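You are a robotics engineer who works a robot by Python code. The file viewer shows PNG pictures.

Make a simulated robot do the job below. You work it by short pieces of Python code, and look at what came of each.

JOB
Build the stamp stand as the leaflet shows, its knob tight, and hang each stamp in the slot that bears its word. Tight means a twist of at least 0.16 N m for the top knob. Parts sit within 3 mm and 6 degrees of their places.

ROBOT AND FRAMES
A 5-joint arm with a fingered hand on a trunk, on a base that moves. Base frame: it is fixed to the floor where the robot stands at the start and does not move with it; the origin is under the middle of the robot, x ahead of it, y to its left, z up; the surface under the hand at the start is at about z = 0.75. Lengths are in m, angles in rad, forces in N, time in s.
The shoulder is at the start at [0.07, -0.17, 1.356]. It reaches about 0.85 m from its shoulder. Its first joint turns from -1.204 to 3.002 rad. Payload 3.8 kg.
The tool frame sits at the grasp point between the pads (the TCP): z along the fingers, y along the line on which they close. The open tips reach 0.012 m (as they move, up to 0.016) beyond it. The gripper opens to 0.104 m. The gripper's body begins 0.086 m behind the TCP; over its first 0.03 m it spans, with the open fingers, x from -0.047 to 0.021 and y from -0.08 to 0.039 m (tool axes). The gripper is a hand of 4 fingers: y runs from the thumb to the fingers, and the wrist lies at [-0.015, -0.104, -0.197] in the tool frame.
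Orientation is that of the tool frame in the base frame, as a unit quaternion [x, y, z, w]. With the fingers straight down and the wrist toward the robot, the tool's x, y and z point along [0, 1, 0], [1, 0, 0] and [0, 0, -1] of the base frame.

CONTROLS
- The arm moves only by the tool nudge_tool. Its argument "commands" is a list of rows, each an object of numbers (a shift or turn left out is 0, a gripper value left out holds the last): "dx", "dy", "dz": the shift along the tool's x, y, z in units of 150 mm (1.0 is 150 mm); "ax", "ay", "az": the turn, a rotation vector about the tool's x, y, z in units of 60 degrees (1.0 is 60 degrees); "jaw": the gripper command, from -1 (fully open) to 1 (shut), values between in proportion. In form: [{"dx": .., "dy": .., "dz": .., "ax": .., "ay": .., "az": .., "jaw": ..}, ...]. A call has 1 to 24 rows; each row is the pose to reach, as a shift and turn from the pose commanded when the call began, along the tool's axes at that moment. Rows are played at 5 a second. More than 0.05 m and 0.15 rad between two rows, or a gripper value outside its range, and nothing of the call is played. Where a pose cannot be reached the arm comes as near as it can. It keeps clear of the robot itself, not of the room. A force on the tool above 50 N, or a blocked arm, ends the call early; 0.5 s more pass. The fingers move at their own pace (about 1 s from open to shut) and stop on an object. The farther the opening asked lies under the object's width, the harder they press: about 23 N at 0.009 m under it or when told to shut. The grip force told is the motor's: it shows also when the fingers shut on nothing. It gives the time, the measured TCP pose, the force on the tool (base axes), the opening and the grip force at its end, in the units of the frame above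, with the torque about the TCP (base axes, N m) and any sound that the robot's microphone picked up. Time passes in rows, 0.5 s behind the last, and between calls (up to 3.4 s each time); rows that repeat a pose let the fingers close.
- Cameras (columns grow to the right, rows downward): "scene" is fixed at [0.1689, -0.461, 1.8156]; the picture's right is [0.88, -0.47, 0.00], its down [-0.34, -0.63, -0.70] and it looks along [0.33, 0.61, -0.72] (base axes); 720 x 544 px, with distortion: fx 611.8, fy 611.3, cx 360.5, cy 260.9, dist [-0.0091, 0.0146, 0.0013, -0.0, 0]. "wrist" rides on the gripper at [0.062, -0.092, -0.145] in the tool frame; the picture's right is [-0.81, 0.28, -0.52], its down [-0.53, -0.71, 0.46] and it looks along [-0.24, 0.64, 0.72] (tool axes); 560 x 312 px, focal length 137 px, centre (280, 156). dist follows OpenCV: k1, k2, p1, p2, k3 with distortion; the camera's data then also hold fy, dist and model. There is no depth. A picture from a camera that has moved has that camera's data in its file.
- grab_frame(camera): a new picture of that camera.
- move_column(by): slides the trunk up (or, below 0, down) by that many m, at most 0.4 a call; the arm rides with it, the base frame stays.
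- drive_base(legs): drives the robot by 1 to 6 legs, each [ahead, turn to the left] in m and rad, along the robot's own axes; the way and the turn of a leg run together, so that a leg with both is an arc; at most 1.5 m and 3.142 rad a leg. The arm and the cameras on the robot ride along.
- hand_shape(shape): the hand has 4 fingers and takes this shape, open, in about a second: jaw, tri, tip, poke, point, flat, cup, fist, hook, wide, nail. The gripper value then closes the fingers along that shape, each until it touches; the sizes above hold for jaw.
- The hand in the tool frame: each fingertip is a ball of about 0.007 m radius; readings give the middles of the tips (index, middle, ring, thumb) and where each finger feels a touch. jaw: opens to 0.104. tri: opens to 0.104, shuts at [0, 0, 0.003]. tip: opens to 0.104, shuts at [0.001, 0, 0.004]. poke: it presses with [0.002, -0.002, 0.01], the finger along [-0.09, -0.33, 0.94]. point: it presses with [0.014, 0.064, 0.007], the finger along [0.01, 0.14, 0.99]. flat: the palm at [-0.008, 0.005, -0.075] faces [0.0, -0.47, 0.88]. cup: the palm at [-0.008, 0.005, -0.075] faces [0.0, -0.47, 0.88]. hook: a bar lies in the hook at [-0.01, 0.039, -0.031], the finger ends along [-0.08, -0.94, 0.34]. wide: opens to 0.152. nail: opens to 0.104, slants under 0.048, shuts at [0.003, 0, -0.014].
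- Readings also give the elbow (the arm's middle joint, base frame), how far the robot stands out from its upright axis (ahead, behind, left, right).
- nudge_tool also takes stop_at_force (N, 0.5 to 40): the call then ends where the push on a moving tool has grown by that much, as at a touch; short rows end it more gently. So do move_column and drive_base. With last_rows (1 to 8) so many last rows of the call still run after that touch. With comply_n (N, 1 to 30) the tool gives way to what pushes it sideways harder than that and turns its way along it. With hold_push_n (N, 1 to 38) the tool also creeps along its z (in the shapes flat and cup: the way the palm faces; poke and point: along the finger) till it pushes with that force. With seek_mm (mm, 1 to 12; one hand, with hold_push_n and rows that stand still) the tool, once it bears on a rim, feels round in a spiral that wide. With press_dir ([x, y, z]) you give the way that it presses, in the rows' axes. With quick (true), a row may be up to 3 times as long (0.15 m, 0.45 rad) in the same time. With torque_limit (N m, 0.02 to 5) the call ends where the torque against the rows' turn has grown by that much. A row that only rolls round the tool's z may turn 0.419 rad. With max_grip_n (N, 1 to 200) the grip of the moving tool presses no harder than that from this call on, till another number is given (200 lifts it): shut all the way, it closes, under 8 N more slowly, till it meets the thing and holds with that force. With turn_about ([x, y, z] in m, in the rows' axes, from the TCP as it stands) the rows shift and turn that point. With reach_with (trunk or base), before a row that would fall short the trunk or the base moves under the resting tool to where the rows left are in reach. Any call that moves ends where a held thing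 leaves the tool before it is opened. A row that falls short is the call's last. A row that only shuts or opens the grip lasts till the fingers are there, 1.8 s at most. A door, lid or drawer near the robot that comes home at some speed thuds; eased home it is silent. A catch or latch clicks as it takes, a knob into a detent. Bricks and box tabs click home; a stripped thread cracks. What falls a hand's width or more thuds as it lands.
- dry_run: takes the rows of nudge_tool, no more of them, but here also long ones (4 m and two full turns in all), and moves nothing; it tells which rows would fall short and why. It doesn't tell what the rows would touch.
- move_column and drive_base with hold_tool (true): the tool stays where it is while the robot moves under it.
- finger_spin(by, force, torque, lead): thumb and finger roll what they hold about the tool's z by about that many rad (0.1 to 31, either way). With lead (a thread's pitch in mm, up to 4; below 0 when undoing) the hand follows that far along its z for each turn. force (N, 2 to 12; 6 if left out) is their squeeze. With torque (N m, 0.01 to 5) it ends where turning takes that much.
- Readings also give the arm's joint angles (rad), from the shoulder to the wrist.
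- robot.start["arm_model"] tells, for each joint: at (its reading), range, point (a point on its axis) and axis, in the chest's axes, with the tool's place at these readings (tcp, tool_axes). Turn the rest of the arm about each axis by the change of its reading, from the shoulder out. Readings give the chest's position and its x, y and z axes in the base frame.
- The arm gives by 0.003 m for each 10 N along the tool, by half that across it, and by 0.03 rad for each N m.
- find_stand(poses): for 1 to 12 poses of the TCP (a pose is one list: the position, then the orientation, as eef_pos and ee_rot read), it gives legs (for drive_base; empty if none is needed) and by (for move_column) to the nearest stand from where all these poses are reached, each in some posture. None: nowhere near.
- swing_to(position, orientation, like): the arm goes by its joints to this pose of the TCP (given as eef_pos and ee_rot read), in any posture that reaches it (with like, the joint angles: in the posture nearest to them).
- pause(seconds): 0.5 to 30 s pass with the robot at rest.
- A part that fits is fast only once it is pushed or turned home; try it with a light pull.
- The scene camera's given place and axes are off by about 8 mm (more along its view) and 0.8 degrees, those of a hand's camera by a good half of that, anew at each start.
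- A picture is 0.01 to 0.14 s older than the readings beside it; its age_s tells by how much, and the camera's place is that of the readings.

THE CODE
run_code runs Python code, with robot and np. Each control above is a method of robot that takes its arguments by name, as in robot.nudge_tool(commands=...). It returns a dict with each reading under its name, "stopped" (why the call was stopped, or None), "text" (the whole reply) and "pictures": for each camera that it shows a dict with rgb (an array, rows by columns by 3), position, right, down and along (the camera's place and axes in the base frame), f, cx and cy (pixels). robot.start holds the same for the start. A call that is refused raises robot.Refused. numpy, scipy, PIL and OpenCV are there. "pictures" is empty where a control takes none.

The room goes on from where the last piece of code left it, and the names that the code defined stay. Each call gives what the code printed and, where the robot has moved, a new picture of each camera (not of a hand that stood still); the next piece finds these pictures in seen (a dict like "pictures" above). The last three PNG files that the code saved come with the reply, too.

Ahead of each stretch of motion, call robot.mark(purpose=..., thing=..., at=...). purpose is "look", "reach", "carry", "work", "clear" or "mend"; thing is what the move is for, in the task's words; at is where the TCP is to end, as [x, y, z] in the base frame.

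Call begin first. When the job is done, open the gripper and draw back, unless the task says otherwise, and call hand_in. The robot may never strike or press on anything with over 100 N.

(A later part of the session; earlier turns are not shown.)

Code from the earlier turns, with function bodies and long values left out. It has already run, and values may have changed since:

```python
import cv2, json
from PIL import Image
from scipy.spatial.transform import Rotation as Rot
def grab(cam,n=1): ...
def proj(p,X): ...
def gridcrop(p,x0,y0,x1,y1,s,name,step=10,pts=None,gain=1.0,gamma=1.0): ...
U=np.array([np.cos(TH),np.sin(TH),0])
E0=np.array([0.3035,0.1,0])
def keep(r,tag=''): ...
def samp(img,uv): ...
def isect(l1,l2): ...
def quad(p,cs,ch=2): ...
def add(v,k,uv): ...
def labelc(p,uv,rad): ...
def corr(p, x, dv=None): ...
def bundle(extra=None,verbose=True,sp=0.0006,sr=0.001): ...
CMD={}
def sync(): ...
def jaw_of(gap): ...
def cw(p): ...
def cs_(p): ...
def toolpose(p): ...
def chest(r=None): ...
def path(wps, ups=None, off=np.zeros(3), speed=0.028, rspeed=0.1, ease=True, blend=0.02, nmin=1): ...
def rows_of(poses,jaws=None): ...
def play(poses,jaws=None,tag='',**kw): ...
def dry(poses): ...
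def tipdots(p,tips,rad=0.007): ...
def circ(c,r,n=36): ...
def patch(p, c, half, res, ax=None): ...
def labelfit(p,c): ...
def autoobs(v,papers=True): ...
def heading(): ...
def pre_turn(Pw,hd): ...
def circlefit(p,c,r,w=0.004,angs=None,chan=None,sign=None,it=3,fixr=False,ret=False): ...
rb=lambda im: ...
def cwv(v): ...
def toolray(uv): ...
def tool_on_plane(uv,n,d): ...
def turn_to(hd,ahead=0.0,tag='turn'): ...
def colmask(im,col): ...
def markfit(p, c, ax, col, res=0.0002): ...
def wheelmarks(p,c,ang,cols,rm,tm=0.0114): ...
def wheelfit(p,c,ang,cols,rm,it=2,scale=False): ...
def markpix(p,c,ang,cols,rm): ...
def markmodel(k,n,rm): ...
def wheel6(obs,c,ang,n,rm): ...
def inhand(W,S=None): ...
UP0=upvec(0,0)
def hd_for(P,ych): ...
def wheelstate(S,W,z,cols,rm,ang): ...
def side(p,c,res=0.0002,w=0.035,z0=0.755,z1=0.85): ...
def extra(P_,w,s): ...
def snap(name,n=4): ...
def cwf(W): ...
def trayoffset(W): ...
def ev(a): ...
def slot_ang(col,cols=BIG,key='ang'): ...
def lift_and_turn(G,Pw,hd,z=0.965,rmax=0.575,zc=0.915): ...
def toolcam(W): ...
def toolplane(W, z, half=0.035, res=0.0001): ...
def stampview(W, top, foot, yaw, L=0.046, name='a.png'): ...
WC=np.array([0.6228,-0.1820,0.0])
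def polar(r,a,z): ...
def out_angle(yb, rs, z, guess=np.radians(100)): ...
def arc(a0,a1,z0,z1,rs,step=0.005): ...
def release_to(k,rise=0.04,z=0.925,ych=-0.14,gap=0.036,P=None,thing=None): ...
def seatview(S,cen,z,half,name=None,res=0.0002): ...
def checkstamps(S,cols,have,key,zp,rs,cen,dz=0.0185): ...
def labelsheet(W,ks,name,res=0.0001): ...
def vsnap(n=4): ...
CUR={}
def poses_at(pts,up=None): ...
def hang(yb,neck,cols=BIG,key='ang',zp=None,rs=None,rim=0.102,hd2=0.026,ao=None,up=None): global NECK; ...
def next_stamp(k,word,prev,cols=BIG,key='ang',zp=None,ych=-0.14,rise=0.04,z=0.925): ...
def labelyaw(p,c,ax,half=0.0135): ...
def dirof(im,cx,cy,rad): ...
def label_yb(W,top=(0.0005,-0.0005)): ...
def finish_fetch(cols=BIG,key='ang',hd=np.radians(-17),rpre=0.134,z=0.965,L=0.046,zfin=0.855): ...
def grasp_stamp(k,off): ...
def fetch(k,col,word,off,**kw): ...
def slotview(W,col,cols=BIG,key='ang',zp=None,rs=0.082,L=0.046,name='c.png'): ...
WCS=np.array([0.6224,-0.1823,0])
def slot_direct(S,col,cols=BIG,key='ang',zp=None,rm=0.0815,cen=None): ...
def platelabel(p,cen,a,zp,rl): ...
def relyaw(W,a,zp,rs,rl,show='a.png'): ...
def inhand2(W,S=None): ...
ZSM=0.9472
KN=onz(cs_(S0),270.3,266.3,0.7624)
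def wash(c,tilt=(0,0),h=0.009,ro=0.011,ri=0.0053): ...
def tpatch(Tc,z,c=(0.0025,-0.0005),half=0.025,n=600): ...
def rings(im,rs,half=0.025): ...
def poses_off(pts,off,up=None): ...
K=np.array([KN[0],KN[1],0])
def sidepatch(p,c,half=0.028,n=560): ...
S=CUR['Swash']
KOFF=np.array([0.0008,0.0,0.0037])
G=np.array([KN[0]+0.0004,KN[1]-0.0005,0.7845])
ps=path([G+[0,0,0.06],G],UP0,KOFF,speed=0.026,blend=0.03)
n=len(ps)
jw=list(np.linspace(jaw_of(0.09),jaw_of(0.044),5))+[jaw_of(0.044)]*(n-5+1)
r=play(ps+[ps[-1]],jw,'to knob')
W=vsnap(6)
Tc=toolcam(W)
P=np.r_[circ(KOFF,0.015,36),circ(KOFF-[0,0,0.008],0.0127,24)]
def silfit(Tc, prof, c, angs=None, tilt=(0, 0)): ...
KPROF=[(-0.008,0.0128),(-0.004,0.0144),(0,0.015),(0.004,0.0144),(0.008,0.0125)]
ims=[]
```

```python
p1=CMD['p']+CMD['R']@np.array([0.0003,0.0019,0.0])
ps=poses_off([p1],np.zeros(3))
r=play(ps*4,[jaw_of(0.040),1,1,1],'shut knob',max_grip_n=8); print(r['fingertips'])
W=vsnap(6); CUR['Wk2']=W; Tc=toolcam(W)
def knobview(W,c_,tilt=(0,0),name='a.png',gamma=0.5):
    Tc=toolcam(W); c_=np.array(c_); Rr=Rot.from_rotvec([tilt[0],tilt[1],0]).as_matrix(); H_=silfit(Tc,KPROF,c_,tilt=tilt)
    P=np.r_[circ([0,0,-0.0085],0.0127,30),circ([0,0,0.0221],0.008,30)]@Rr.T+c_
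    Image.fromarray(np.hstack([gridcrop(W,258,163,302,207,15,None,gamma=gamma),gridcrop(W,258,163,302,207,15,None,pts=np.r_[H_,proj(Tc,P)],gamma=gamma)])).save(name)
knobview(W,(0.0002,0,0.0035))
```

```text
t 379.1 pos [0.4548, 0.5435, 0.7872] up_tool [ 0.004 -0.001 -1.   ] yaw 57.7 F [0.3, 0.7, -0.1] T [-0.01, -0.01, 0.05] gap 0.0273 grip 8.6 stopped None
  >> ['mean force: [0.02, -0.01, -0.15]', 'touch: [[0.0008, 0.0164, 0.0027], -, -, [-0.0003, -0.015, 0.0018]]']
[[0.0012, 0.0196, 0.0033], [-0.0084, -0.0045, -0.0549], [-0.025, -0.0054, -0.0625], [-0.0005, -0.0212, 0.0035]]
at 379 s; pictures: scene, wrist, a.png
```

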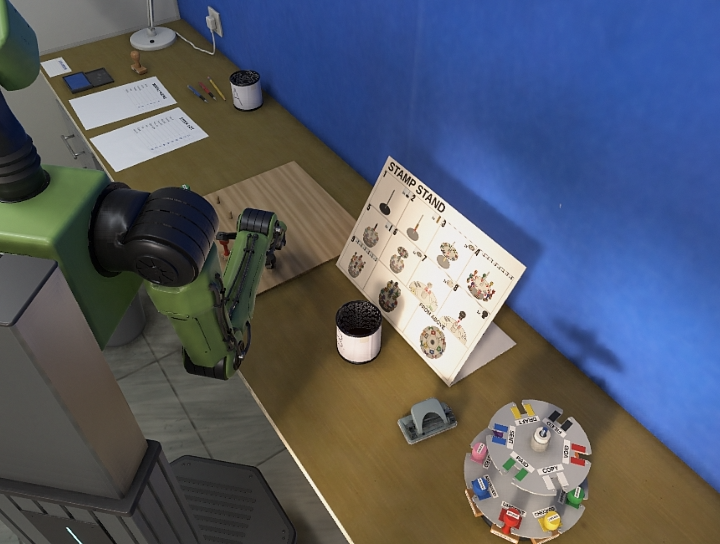

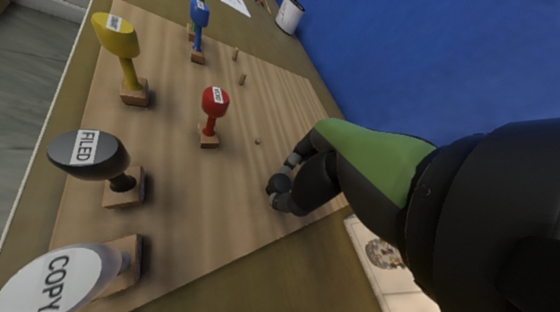

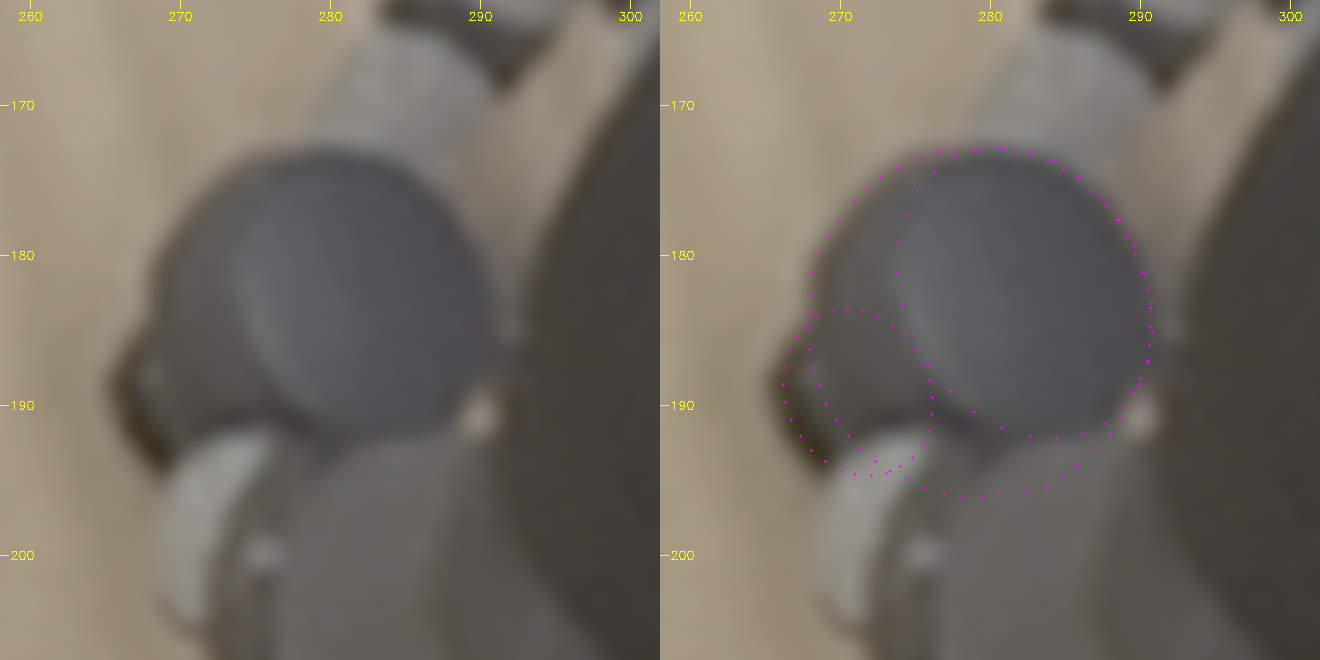

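```python
robot.mark(purpose='carry',thing='top knob',at=[0.624,-0.182,1.014])
KB=np.array([0.0003,-0.0002,0.0258])
hd=np.radians(-16.5); c,Rc=chest()
T=pre_turn([WC[0],WC[1],1.04],hd); d=T-c; d[2]=0; n=np.linalg.norm(d); T=T-d/n*(n-0.665)
pw=CMD['p']+CMD['R']@KB
ps=path([[pw[0],pw[1],0.90],T],UP0,KB,speed=0.028,blend=0.04); print(np.array([p for p,R in ps]))
uu=lambda p:(np.array(p)[:2]-E0[:2])@U[:2]
print([round(uu(p),3) for p,R in ps])
```

```text
[[0.4536 0.5438 0.8036]
 [0.4536 0.5438 0.8315]
 [0.4536 0.5438 0.8594]
 [0.4538 0.5438 0.8874]
 [0.4564 0.5447 0.9151]
 [0.4687 0.5485 0.9396]
 [0.4871 0.5543 0.9598]
 [0.5062 0.5603 0.9793]
 [0.5254 0.5663 0.9987]
 [0.5445 0.5723 1.0182]
 [0.5636 0.5783 1.0376]
 [0.5828 0.5843 1.0571]
 [0.5914 0.587  1.0658]]
[np.float64(0.201), np.float64(0.201), np.float64(0.201), np.float64(0.201), np.float64(0.204), np.float64(0.217), np.float64(0.236), np.float64(0.255), np.float64(0.275), np.float64(0.295), np.float64(0.314), np.float64(0.334), np.float64(0.343)]
at 379 s; pictures: none, as the robot has not moved
```

```python
r=play(ps,None,'lift knob')
if not r['stopped']:
    r=turn_to(hd); print(r['fingertips'])
W=vsnap(10); CUR['Wk3']=W
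knobview(W,(0.0003,-0.0002,0.0033),gamma=0.7)
S=grab('scene',8); Sc=cs_(S); kc=CMD['p']+CMD['R']@np.array([0.0003,-0.0002,0.0033]); uv=proj(Sc,kc).ravel()
gridcrop(S,int(uv[0])-30,int(uv[1])-25,int(uv[0])+30,int(uv[1])+35,12,'b.png',pts=proj(Sc,np.r_[circ(kc,0.015,24),circ(kc-[0,0,0.0225],0.008,16)]))
```

```text
t 382.2 pos [0.5922, 0.587, 1.0664] up_tool [ 0.003  0.001 -1.   ] yaw 43.0 F [0.6, 0.1, -1.2] T [0.01, 0.0, -0.03] gap 0.0268 grip 7.7 stopped None
  >> ['touch: [[0.0009, 0.0158, 0.0024], -, -, [0.0002, -0.0149, 0.0025]]']
t 385.6 pos [0.5993, -0.1536, 1.0664] up_tool [ 0.002  0.001 -1.   ] yaw -24.5 F [-0.3, -0.4, -0.3] T [0.0, -0.01, -0.01] gap 0.0267 grip 8.3 stopped None
base [0.0425, 0.2089, -0.27] [0.0418, 0.2123, 1.2754] hd -15.60 gain 0.997
  >> ['touch: [[0.0012, 0.0154, 0.0029], -, -, [0.0, -0.015, 0.0014]]']
[[0.0002, 0.0197, 0.0039], [-0.0089, -0.0032, -0.0585], [-0.0258, -0.0045, -0.0646], [0.0, -0.0205, 0.0029]]
at 386 s; pictures: scene, wrist, a.png, b.png
```

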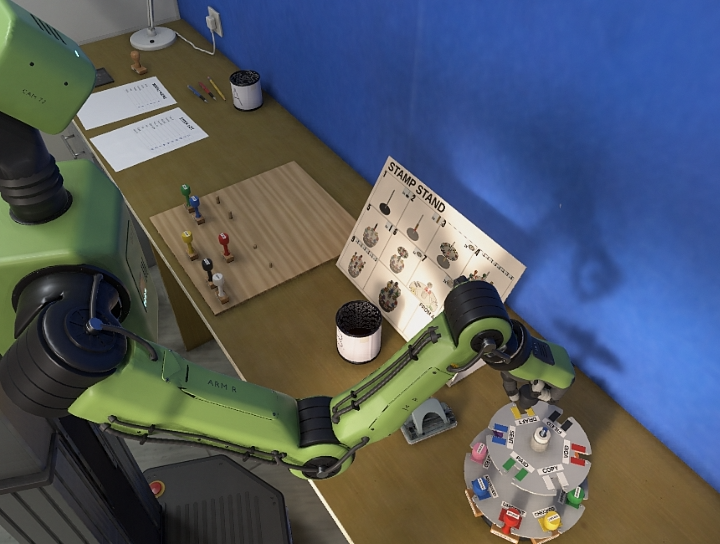

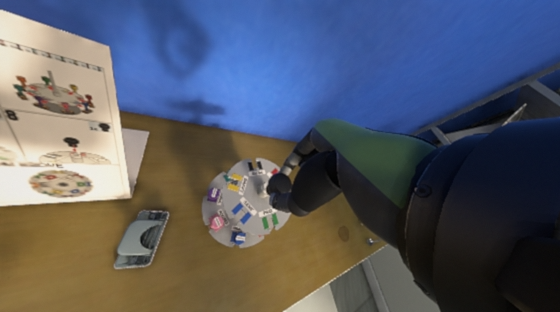

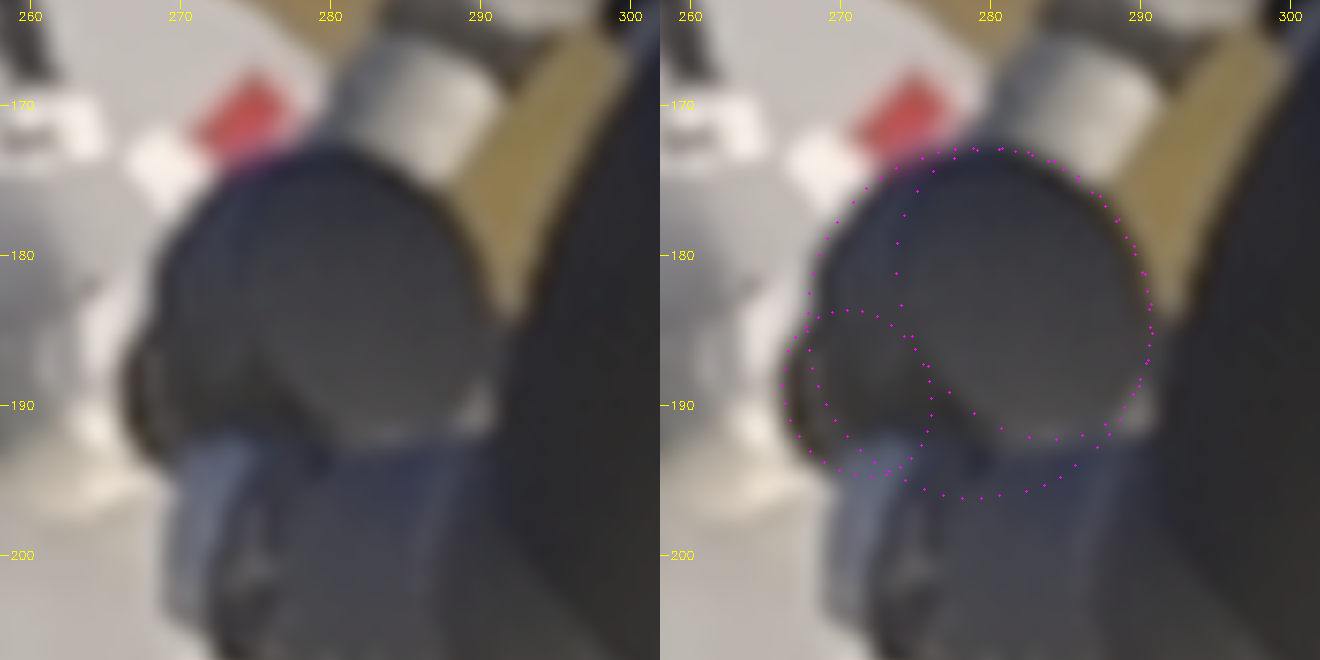

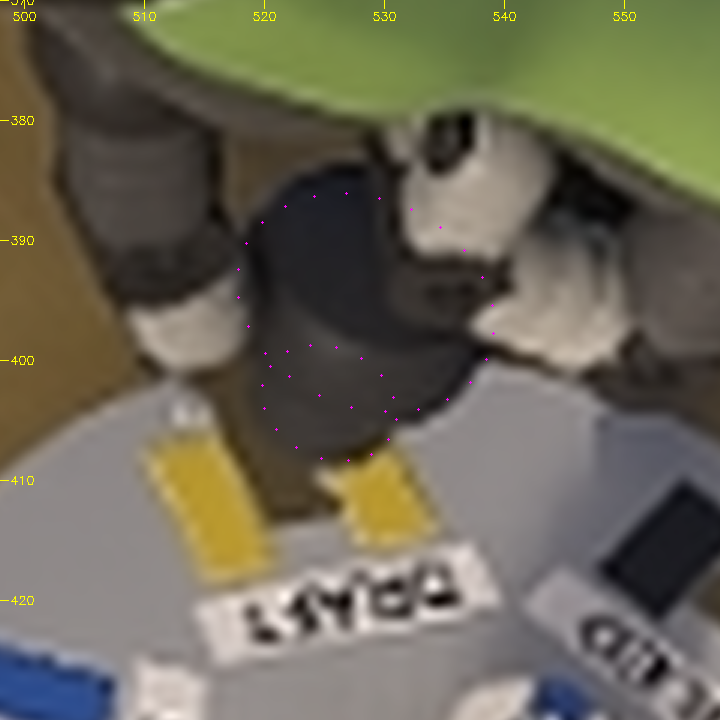

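```python
RA=np.array([0.6238,-0.1822,0]); KC=np.array([0.0003,-0.0002,0.0033])
ps=path([RA+[0,0,1.014],RA+[0,0,0.998]],UP0,KB,speed=0.02,blend=0.015)
r=play(ps,None,'over rod'); print(r['fingertips'])
W=vsnap(14); S=grab('scene',14); Sc=cs_(S); Tc=toolcam(W); kc=CMD['p']+CMD['R']@KC; zt=CMD['p'][2]
P=np.r_[circ(kc,0.015,24),circ(kc-[0,0,0.0225],0.008,16)]; Pr=np.r_[circ([WCS[0],WCS[1],0.979],0.0115,24)]
Image.fromarray(np.hstack([gridcrop(S,520,400,570,455,13,None),gridcrop(S,520,400,570,455,13,None,pts=proj(Sc,np.r_[P,Pr]))])).save('a.png')
Image.fromarray(np.hstack([rings(tpatch(Tc,zt-ZSM,c=KB[:2],half=0.1,n=800),(0.0125,0.0544,0.08),half=0.1),rings(tpatch(Tc,zt-0.979,c=KB[:2],n=800),(0.0055,0.0115))])).save('b.png')
```

```text
t 387.6 pos [0.6248, -0.1834, 1.024] up_tool [-0.002  0.003 -1.   ] yaw -27.2 F [0.0, 0.3, -0.7] T [-0.01, 0.04, 0.01] gap 0.0267 grip 8.1 stopped None
  >> ['touch: [[0.0009, 0.0161, 0.0036], -, -, [0.0, -0.0144, 0.0021]]']
[[0.0002, 0.0197, 0.0039], [-0.0089, -0.0032, -0.0585], [-0.0258, -0.0045, -0.0646], [0.0, -0.0205, 0.0029]]
at 388 s; pictures: scene, wrist, a.png, b.png
```

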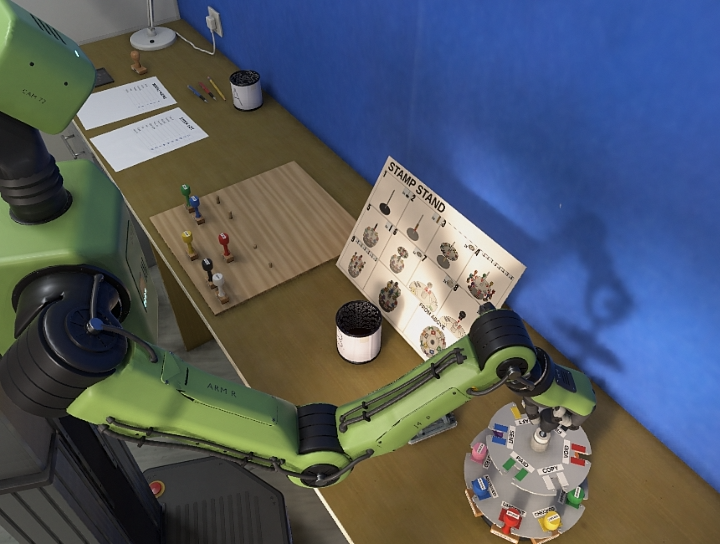

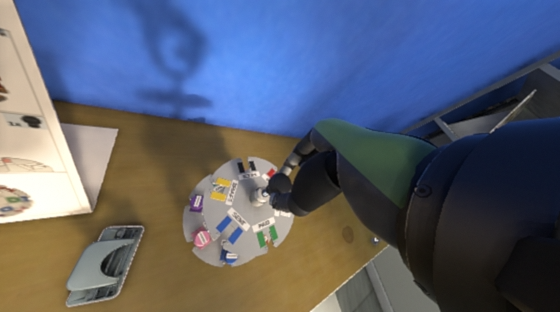

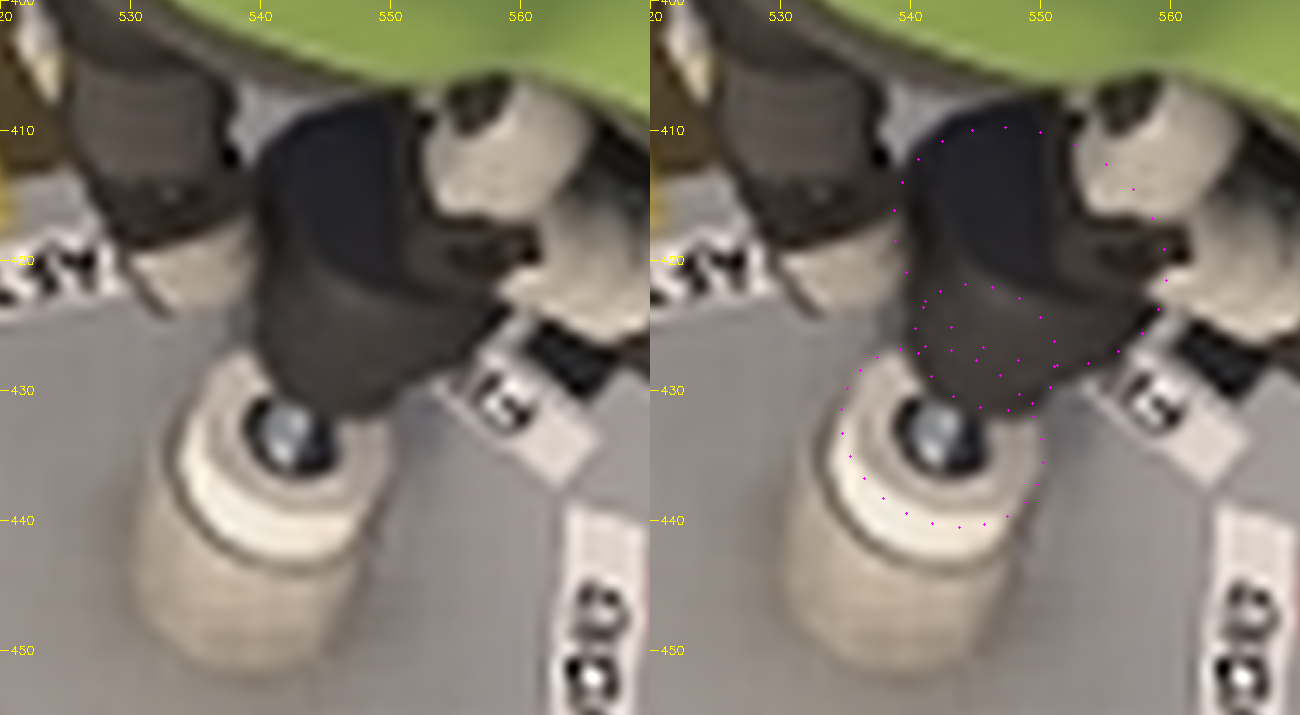

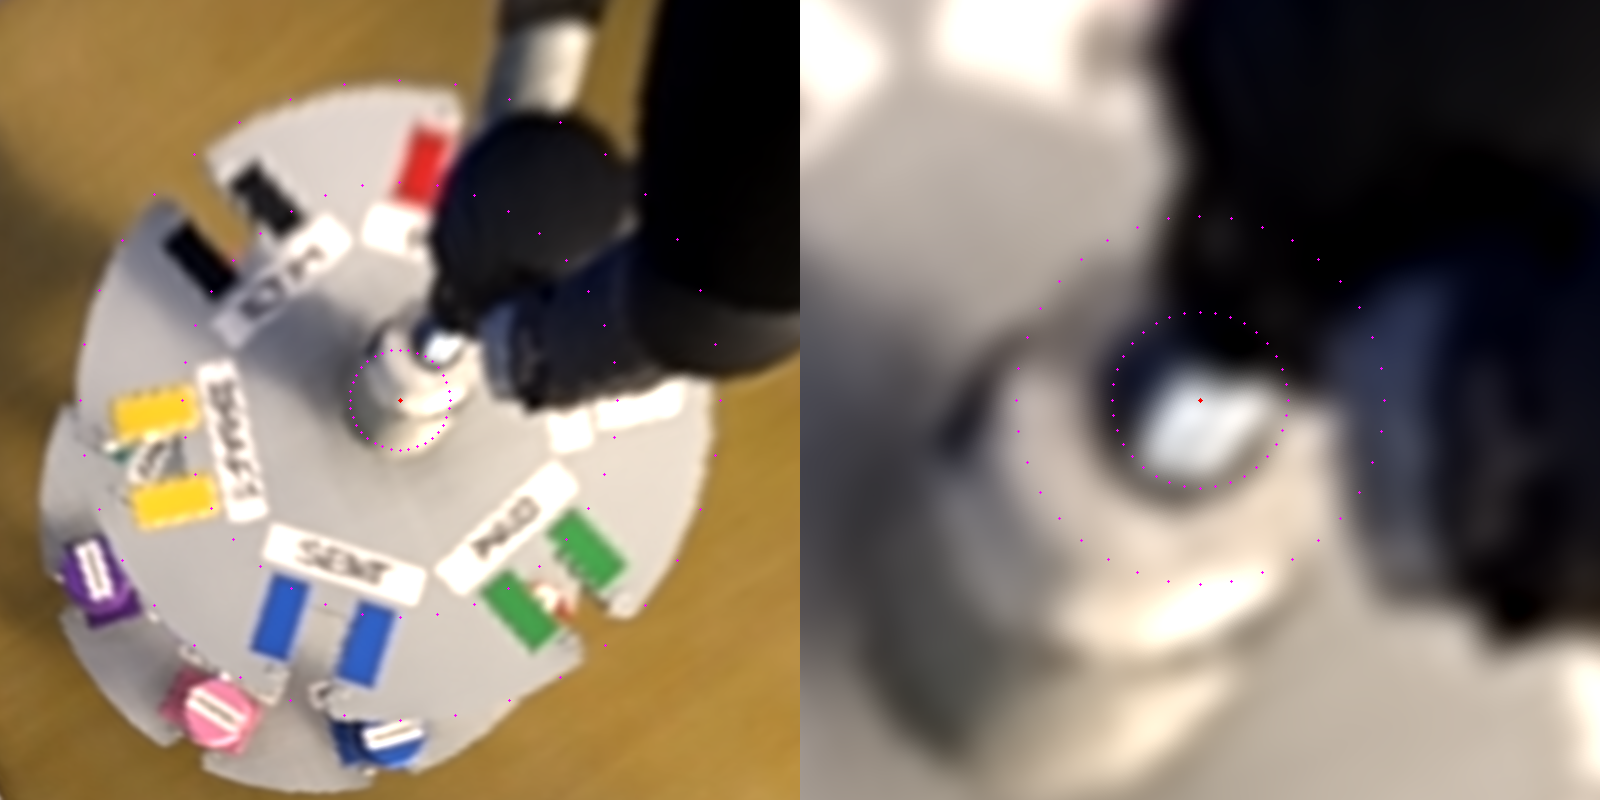

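```python
def sideview(p,c,half=0.035,n=840,gamma=0.7):
    d=np.array(c)-p['position']; h=np.array([-d[1],d[0],0]); h/=np.linalg.norm(h); t=np.linspace(-half,half,n)
    X=np.array(c)-t[None,:,None]*h-t[:,None,None]*np.array([0,0,1.]); uv=proj(p,X).astype(np.float32)
    im=cv2.remap(p['f32'].astype(np.float32),uv[...,0],uv[...,1],cv2.INTER_LANCZOS4)
    im=np.ascontiguousarray(np.clip(255*(np.clip(im,0,255)/255)**gamma,0,255).astype(np.uint8))
    for s in (-0.015,-0.0115,-0.008,0,0.008,0.0115,0.015):
        x=int(n/2+s/half*n/2)
        for y in range(0,n,10): cv2.circle(im,(x,y),1,(255,0,255) if s else (255,0,0),-1)
    for z in np.arange(np.ceil((c[2]-half)*100)/100,c[2]+half,0.01):
        y=int((c[2]+half-z)/(2*half)*n); cv2.line(im,(0,y),(20,y),(255,255,0),1); cv2.putText(im,'%.3f'%z,(22,y+4),0,0.4,(255,255,0),1)
    return im,-h
a,h1=sideview(Sc,np.array([WCS[0],WCS[1],0.995])); Wc=cwf(W); b,h2=sideview(Wc,np.array([RA[0],RA[1],0.995])); print(h1,h2)
Image.fromarray(np.hstack([a,b])).save('a.png')
```

```text
[ 0.5183 -0.8552 -0.    ] [-0.8835 -0.4684 -0.    ]
at 388 s; pictures: a.png
```

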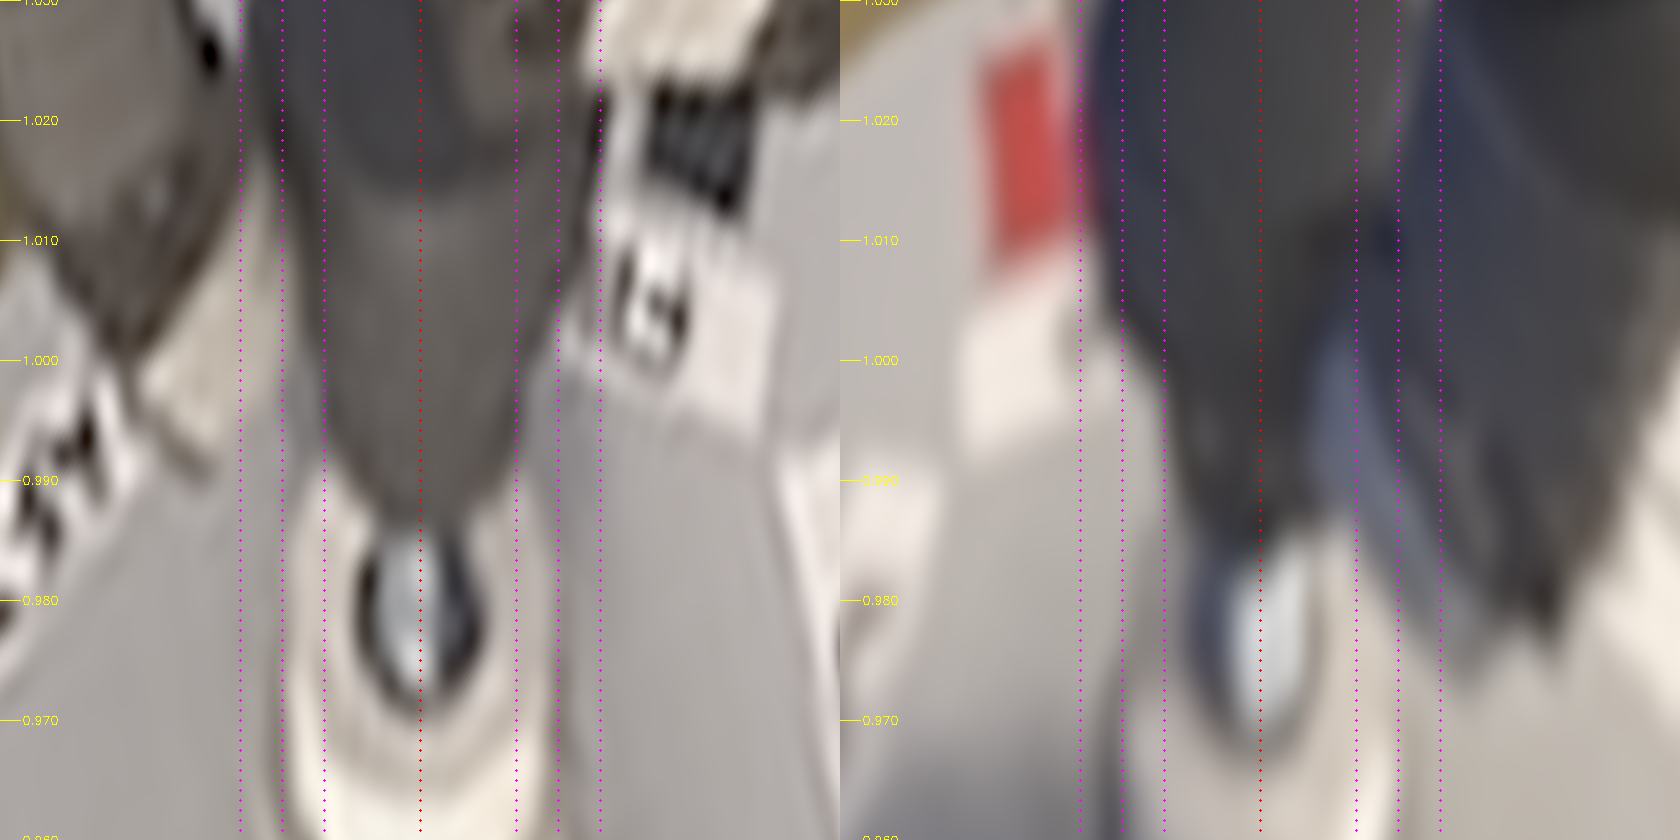

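```python
RA=np.array([0.6242,-0.1815,0])
ps=poses_off([RA+[0,0,z] for z in (0.9965,0.9945,0.9925,0.9905,0.9885,0.9865,0.9845,0.982)],KB)
r=play(ps,None,'knob down',stop_at_force=2.0); print(r['fingertips'],CMD['p']+CMD['R']@KB)
def knobsides(z=0.995,name='a.png'):
    W=vsnap(10); S=grab('scene',10); CUR['Wks']=W; CUR['Sks']=S
    a,h1=sideview(cs_(S),np.array([WCS[0],WCS[1],z])); b,h2=sideview(cwf(W),np.array([RA[0],RA[1],z]))
    Image.fromarray(np.hstack([a,b])).save(name); return W,S
W,S=knobsides(); knobview(W,KC,name='b.png',gamma=0.7)
```

```text
t 389.8 pos [0.625, -0.1828, 1.0114] up_tool [-0.     0.004 -1.   ] yaw -27.1 F [0.2, -0.8, -1.5] T [-0.04, -0.03, 0.04] gap 0.0277 grip 8.4 stopped stopped in row 8: the force on the tool changed by as much as was asked; the commanded pose now lies on the row's line, as far along as the tool got
  >> ['touch: [[-0.0007, 0.0162, 0.0031], -, -, [-0.0001, -0.0153, 0.0013]]', "stopped in row 8: the force on the tool changed by as much as was asked; the commanded pose now lies on the row's line, as far along as the tool got"]
[[0.0002, 0.0197, 0.0039], [-0.0091, -0.0014, -0.0584], [-0.025, -0.0035, -0.0664], [0.0007, -0.0209, 0.0029]] [ 0.6239 -0.1813  0.9852]
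at 390 s; pictures: scene, wrist, a.png, b.png
```

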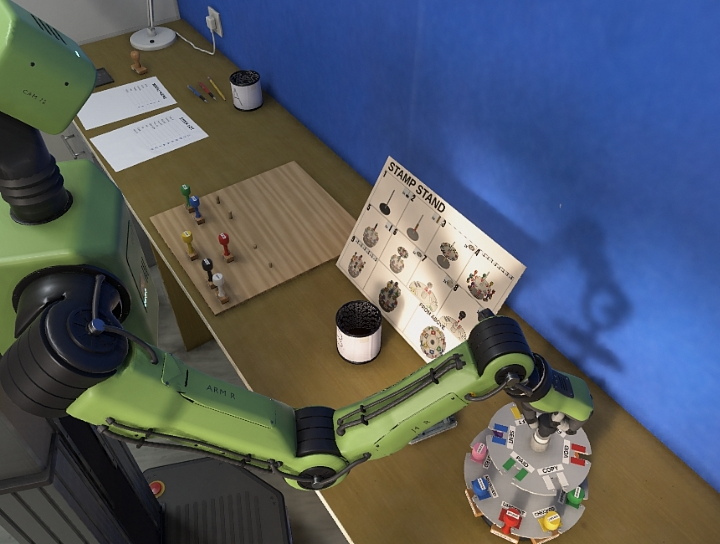

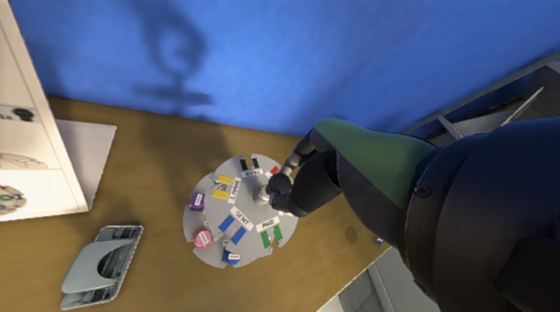

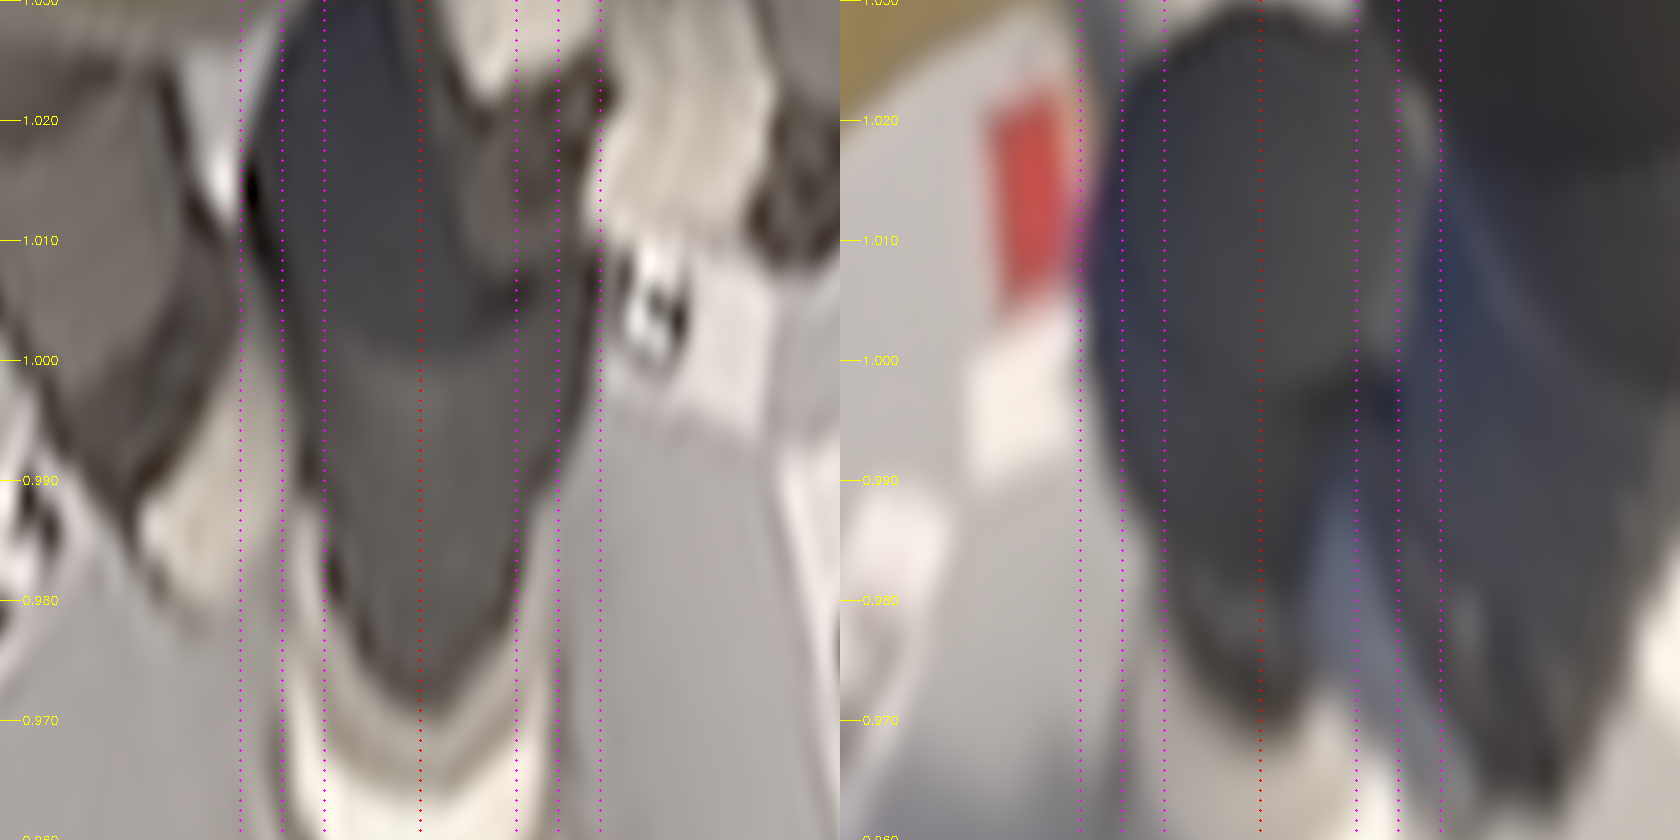

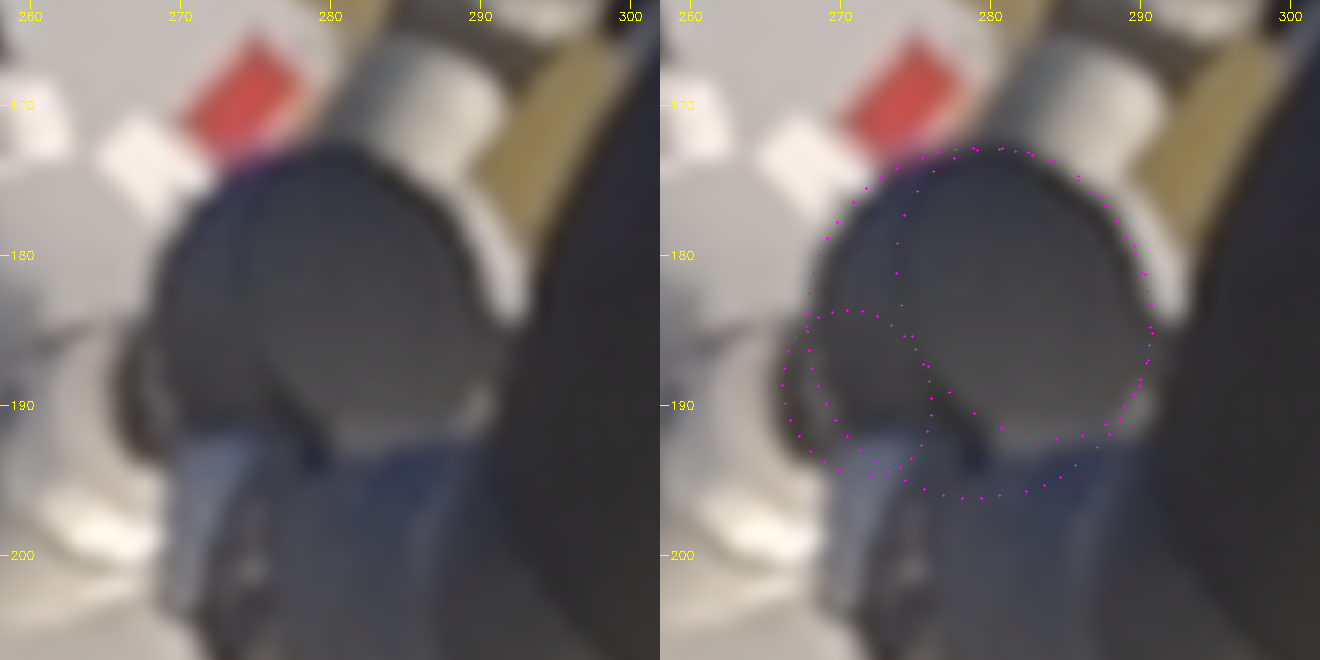

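```python
robot.mark(purpose='work',thing='top knob',at=[0.6243,-0.182,1.005])
r=keep(robot.finger_spin(by=6.3,force=7,torque=0.12,lead=1.25),'spin'); print(r['text']); sync(); print(CMD['p'])
W,S=knobsides(); knobview(W,KC,name='b.png',gamma=0.7)
```

```text
clock: 410.3
eef_pos: [0.6226, -0.1807, 1.0102]
ee_rot: [0.853, 0.522, 0.001, 0.002]
ft_force: [0.6, 0.5, 0.1]
wrist_torque: [0.01, 0.01, 0.01]
finger_gap: 0.036
finger_force: 0.1
shape: tip
fingertips: [[0.0051, 0.0238, 0.0041], [-0.0093, -0.0026, -0.0508], [-0.0245, -0.0045, -0.0598], [-0.0055, -0.0248, 0.003]]
joint angles: [0.754, 0.122, 0.0, 1.504, 0.0, -1.618, 0.148]
elbow: [0.2974, -0.0757, 1.0523]
trunk travel left (down, up): [-0.728, 0.212]
robot x, y, heading: [0.0425, 0.2089, -0.268]
stands out: [0.717, 0.272, 0.309, 0.309]
chest position: [0.0421, 0.2107, 1.2769]
chest axes: [[0.9634, -0.2681, -0.0001], [0.2681, 0.9634, 0.0001], [0.0, -0.0002, 1.0]]
fingers rolled: 6.301
strokes: 10
[ 0.6243 -0.182   1.0101]
at 410 s; pictures: scene, wrist, a.png, b.png
```

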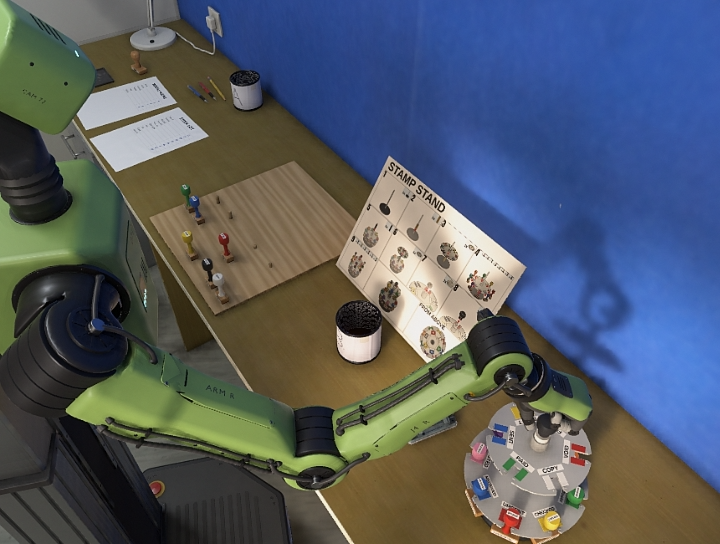

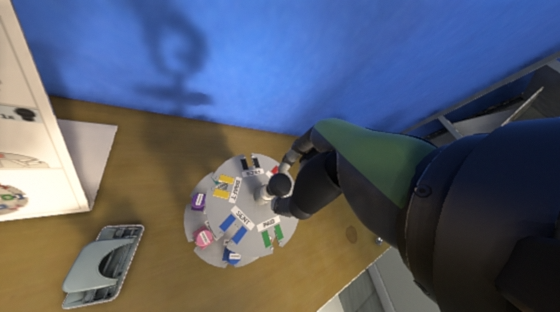

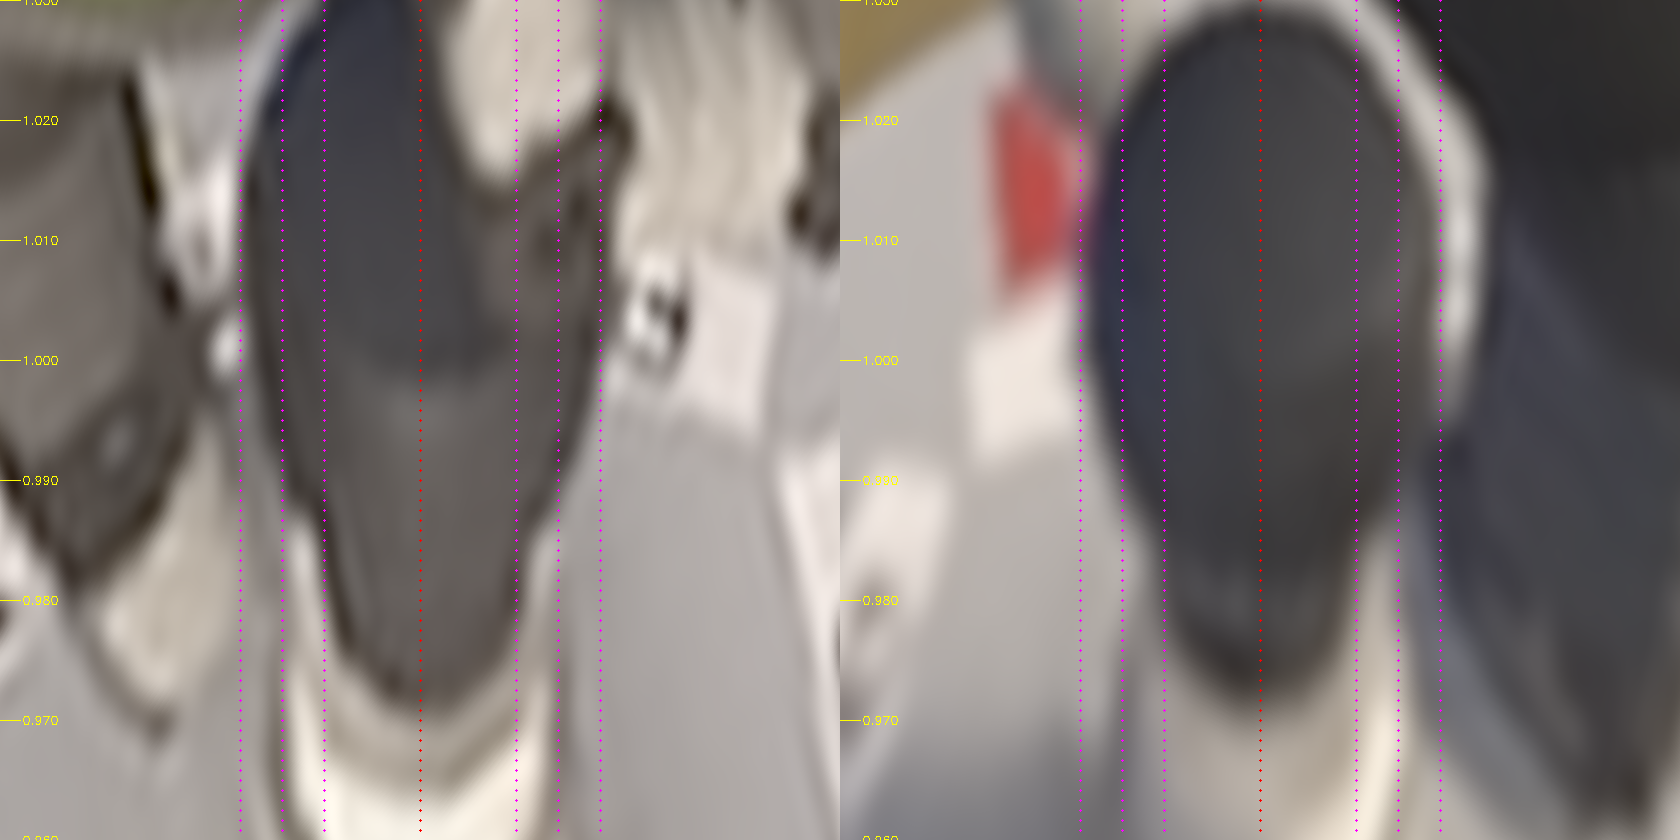

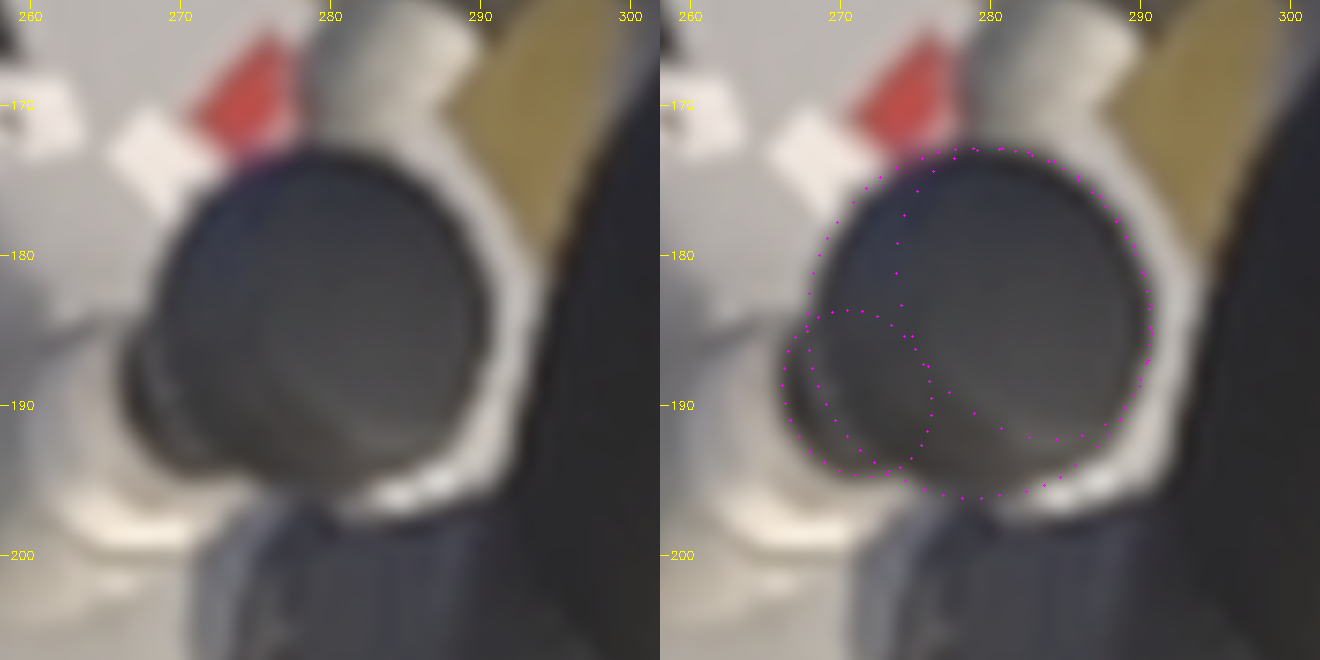

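```python
r=keep(robot.finger_spin(by=18.5,force=7,torque=0.12,lead=1.25),'spin'); print(r['text']); sync(); print(CMD['p'])
W,S=knobsides(); knobview(W,KC,name='b.png',gamma=0.7)
```

```text
clock: 452.3
eef_pos: [0.6258, -0.1821, 1.0074]
ee_rot: [0.853, 0.522, 0.001, 0.002]
ft_force: [1.7, 0.0, -0.3]
mean force: [1.6, -0.68, 0.41]
wrist_torque: [-0.01, 0.02, 0.03]
finger_gap: 0.0234
finger_force: 9.2
shape: tip
fingertips: [[0.0, 0.0189, 0.0048], [-0.0073, -0.002, -0.0588], [-0.0247, -0.0038, -0.0667], [-0.0001, -0.0213, 0.0025]]
touch: [[0.0004, 0.0155, 0.0039], -, -, [-0.0002, -0.0161, 0.0029]]
joint angles: [0.752, 0.122, 0.0, 1.494, 0.0, -1.607, 0.148]
elbow: [0.2956, -0.0774, 1.0477]
trunk travel left (down, up): [-0.728, 0.212]
robot x, y, heading: [0.0425, 0.2089, -0.268]
stands out: [0.713, 0.272, 0.309, 0.309]
chest position: [0.0423, 0.2106, 1.2769]
chest axes: [[0.9634, -0.268, -0.0003], [0.268, 0.9634, 0.0001], [0.0002, -0.0002, 1.0]]
fingers rolled: 12.078
strokes: 17
stopped: the wrist has no room to roll
[ 0.6251 -0.1824  1.0077]
at 452 s; pictures: scene, wrist, a.png, b.png
```

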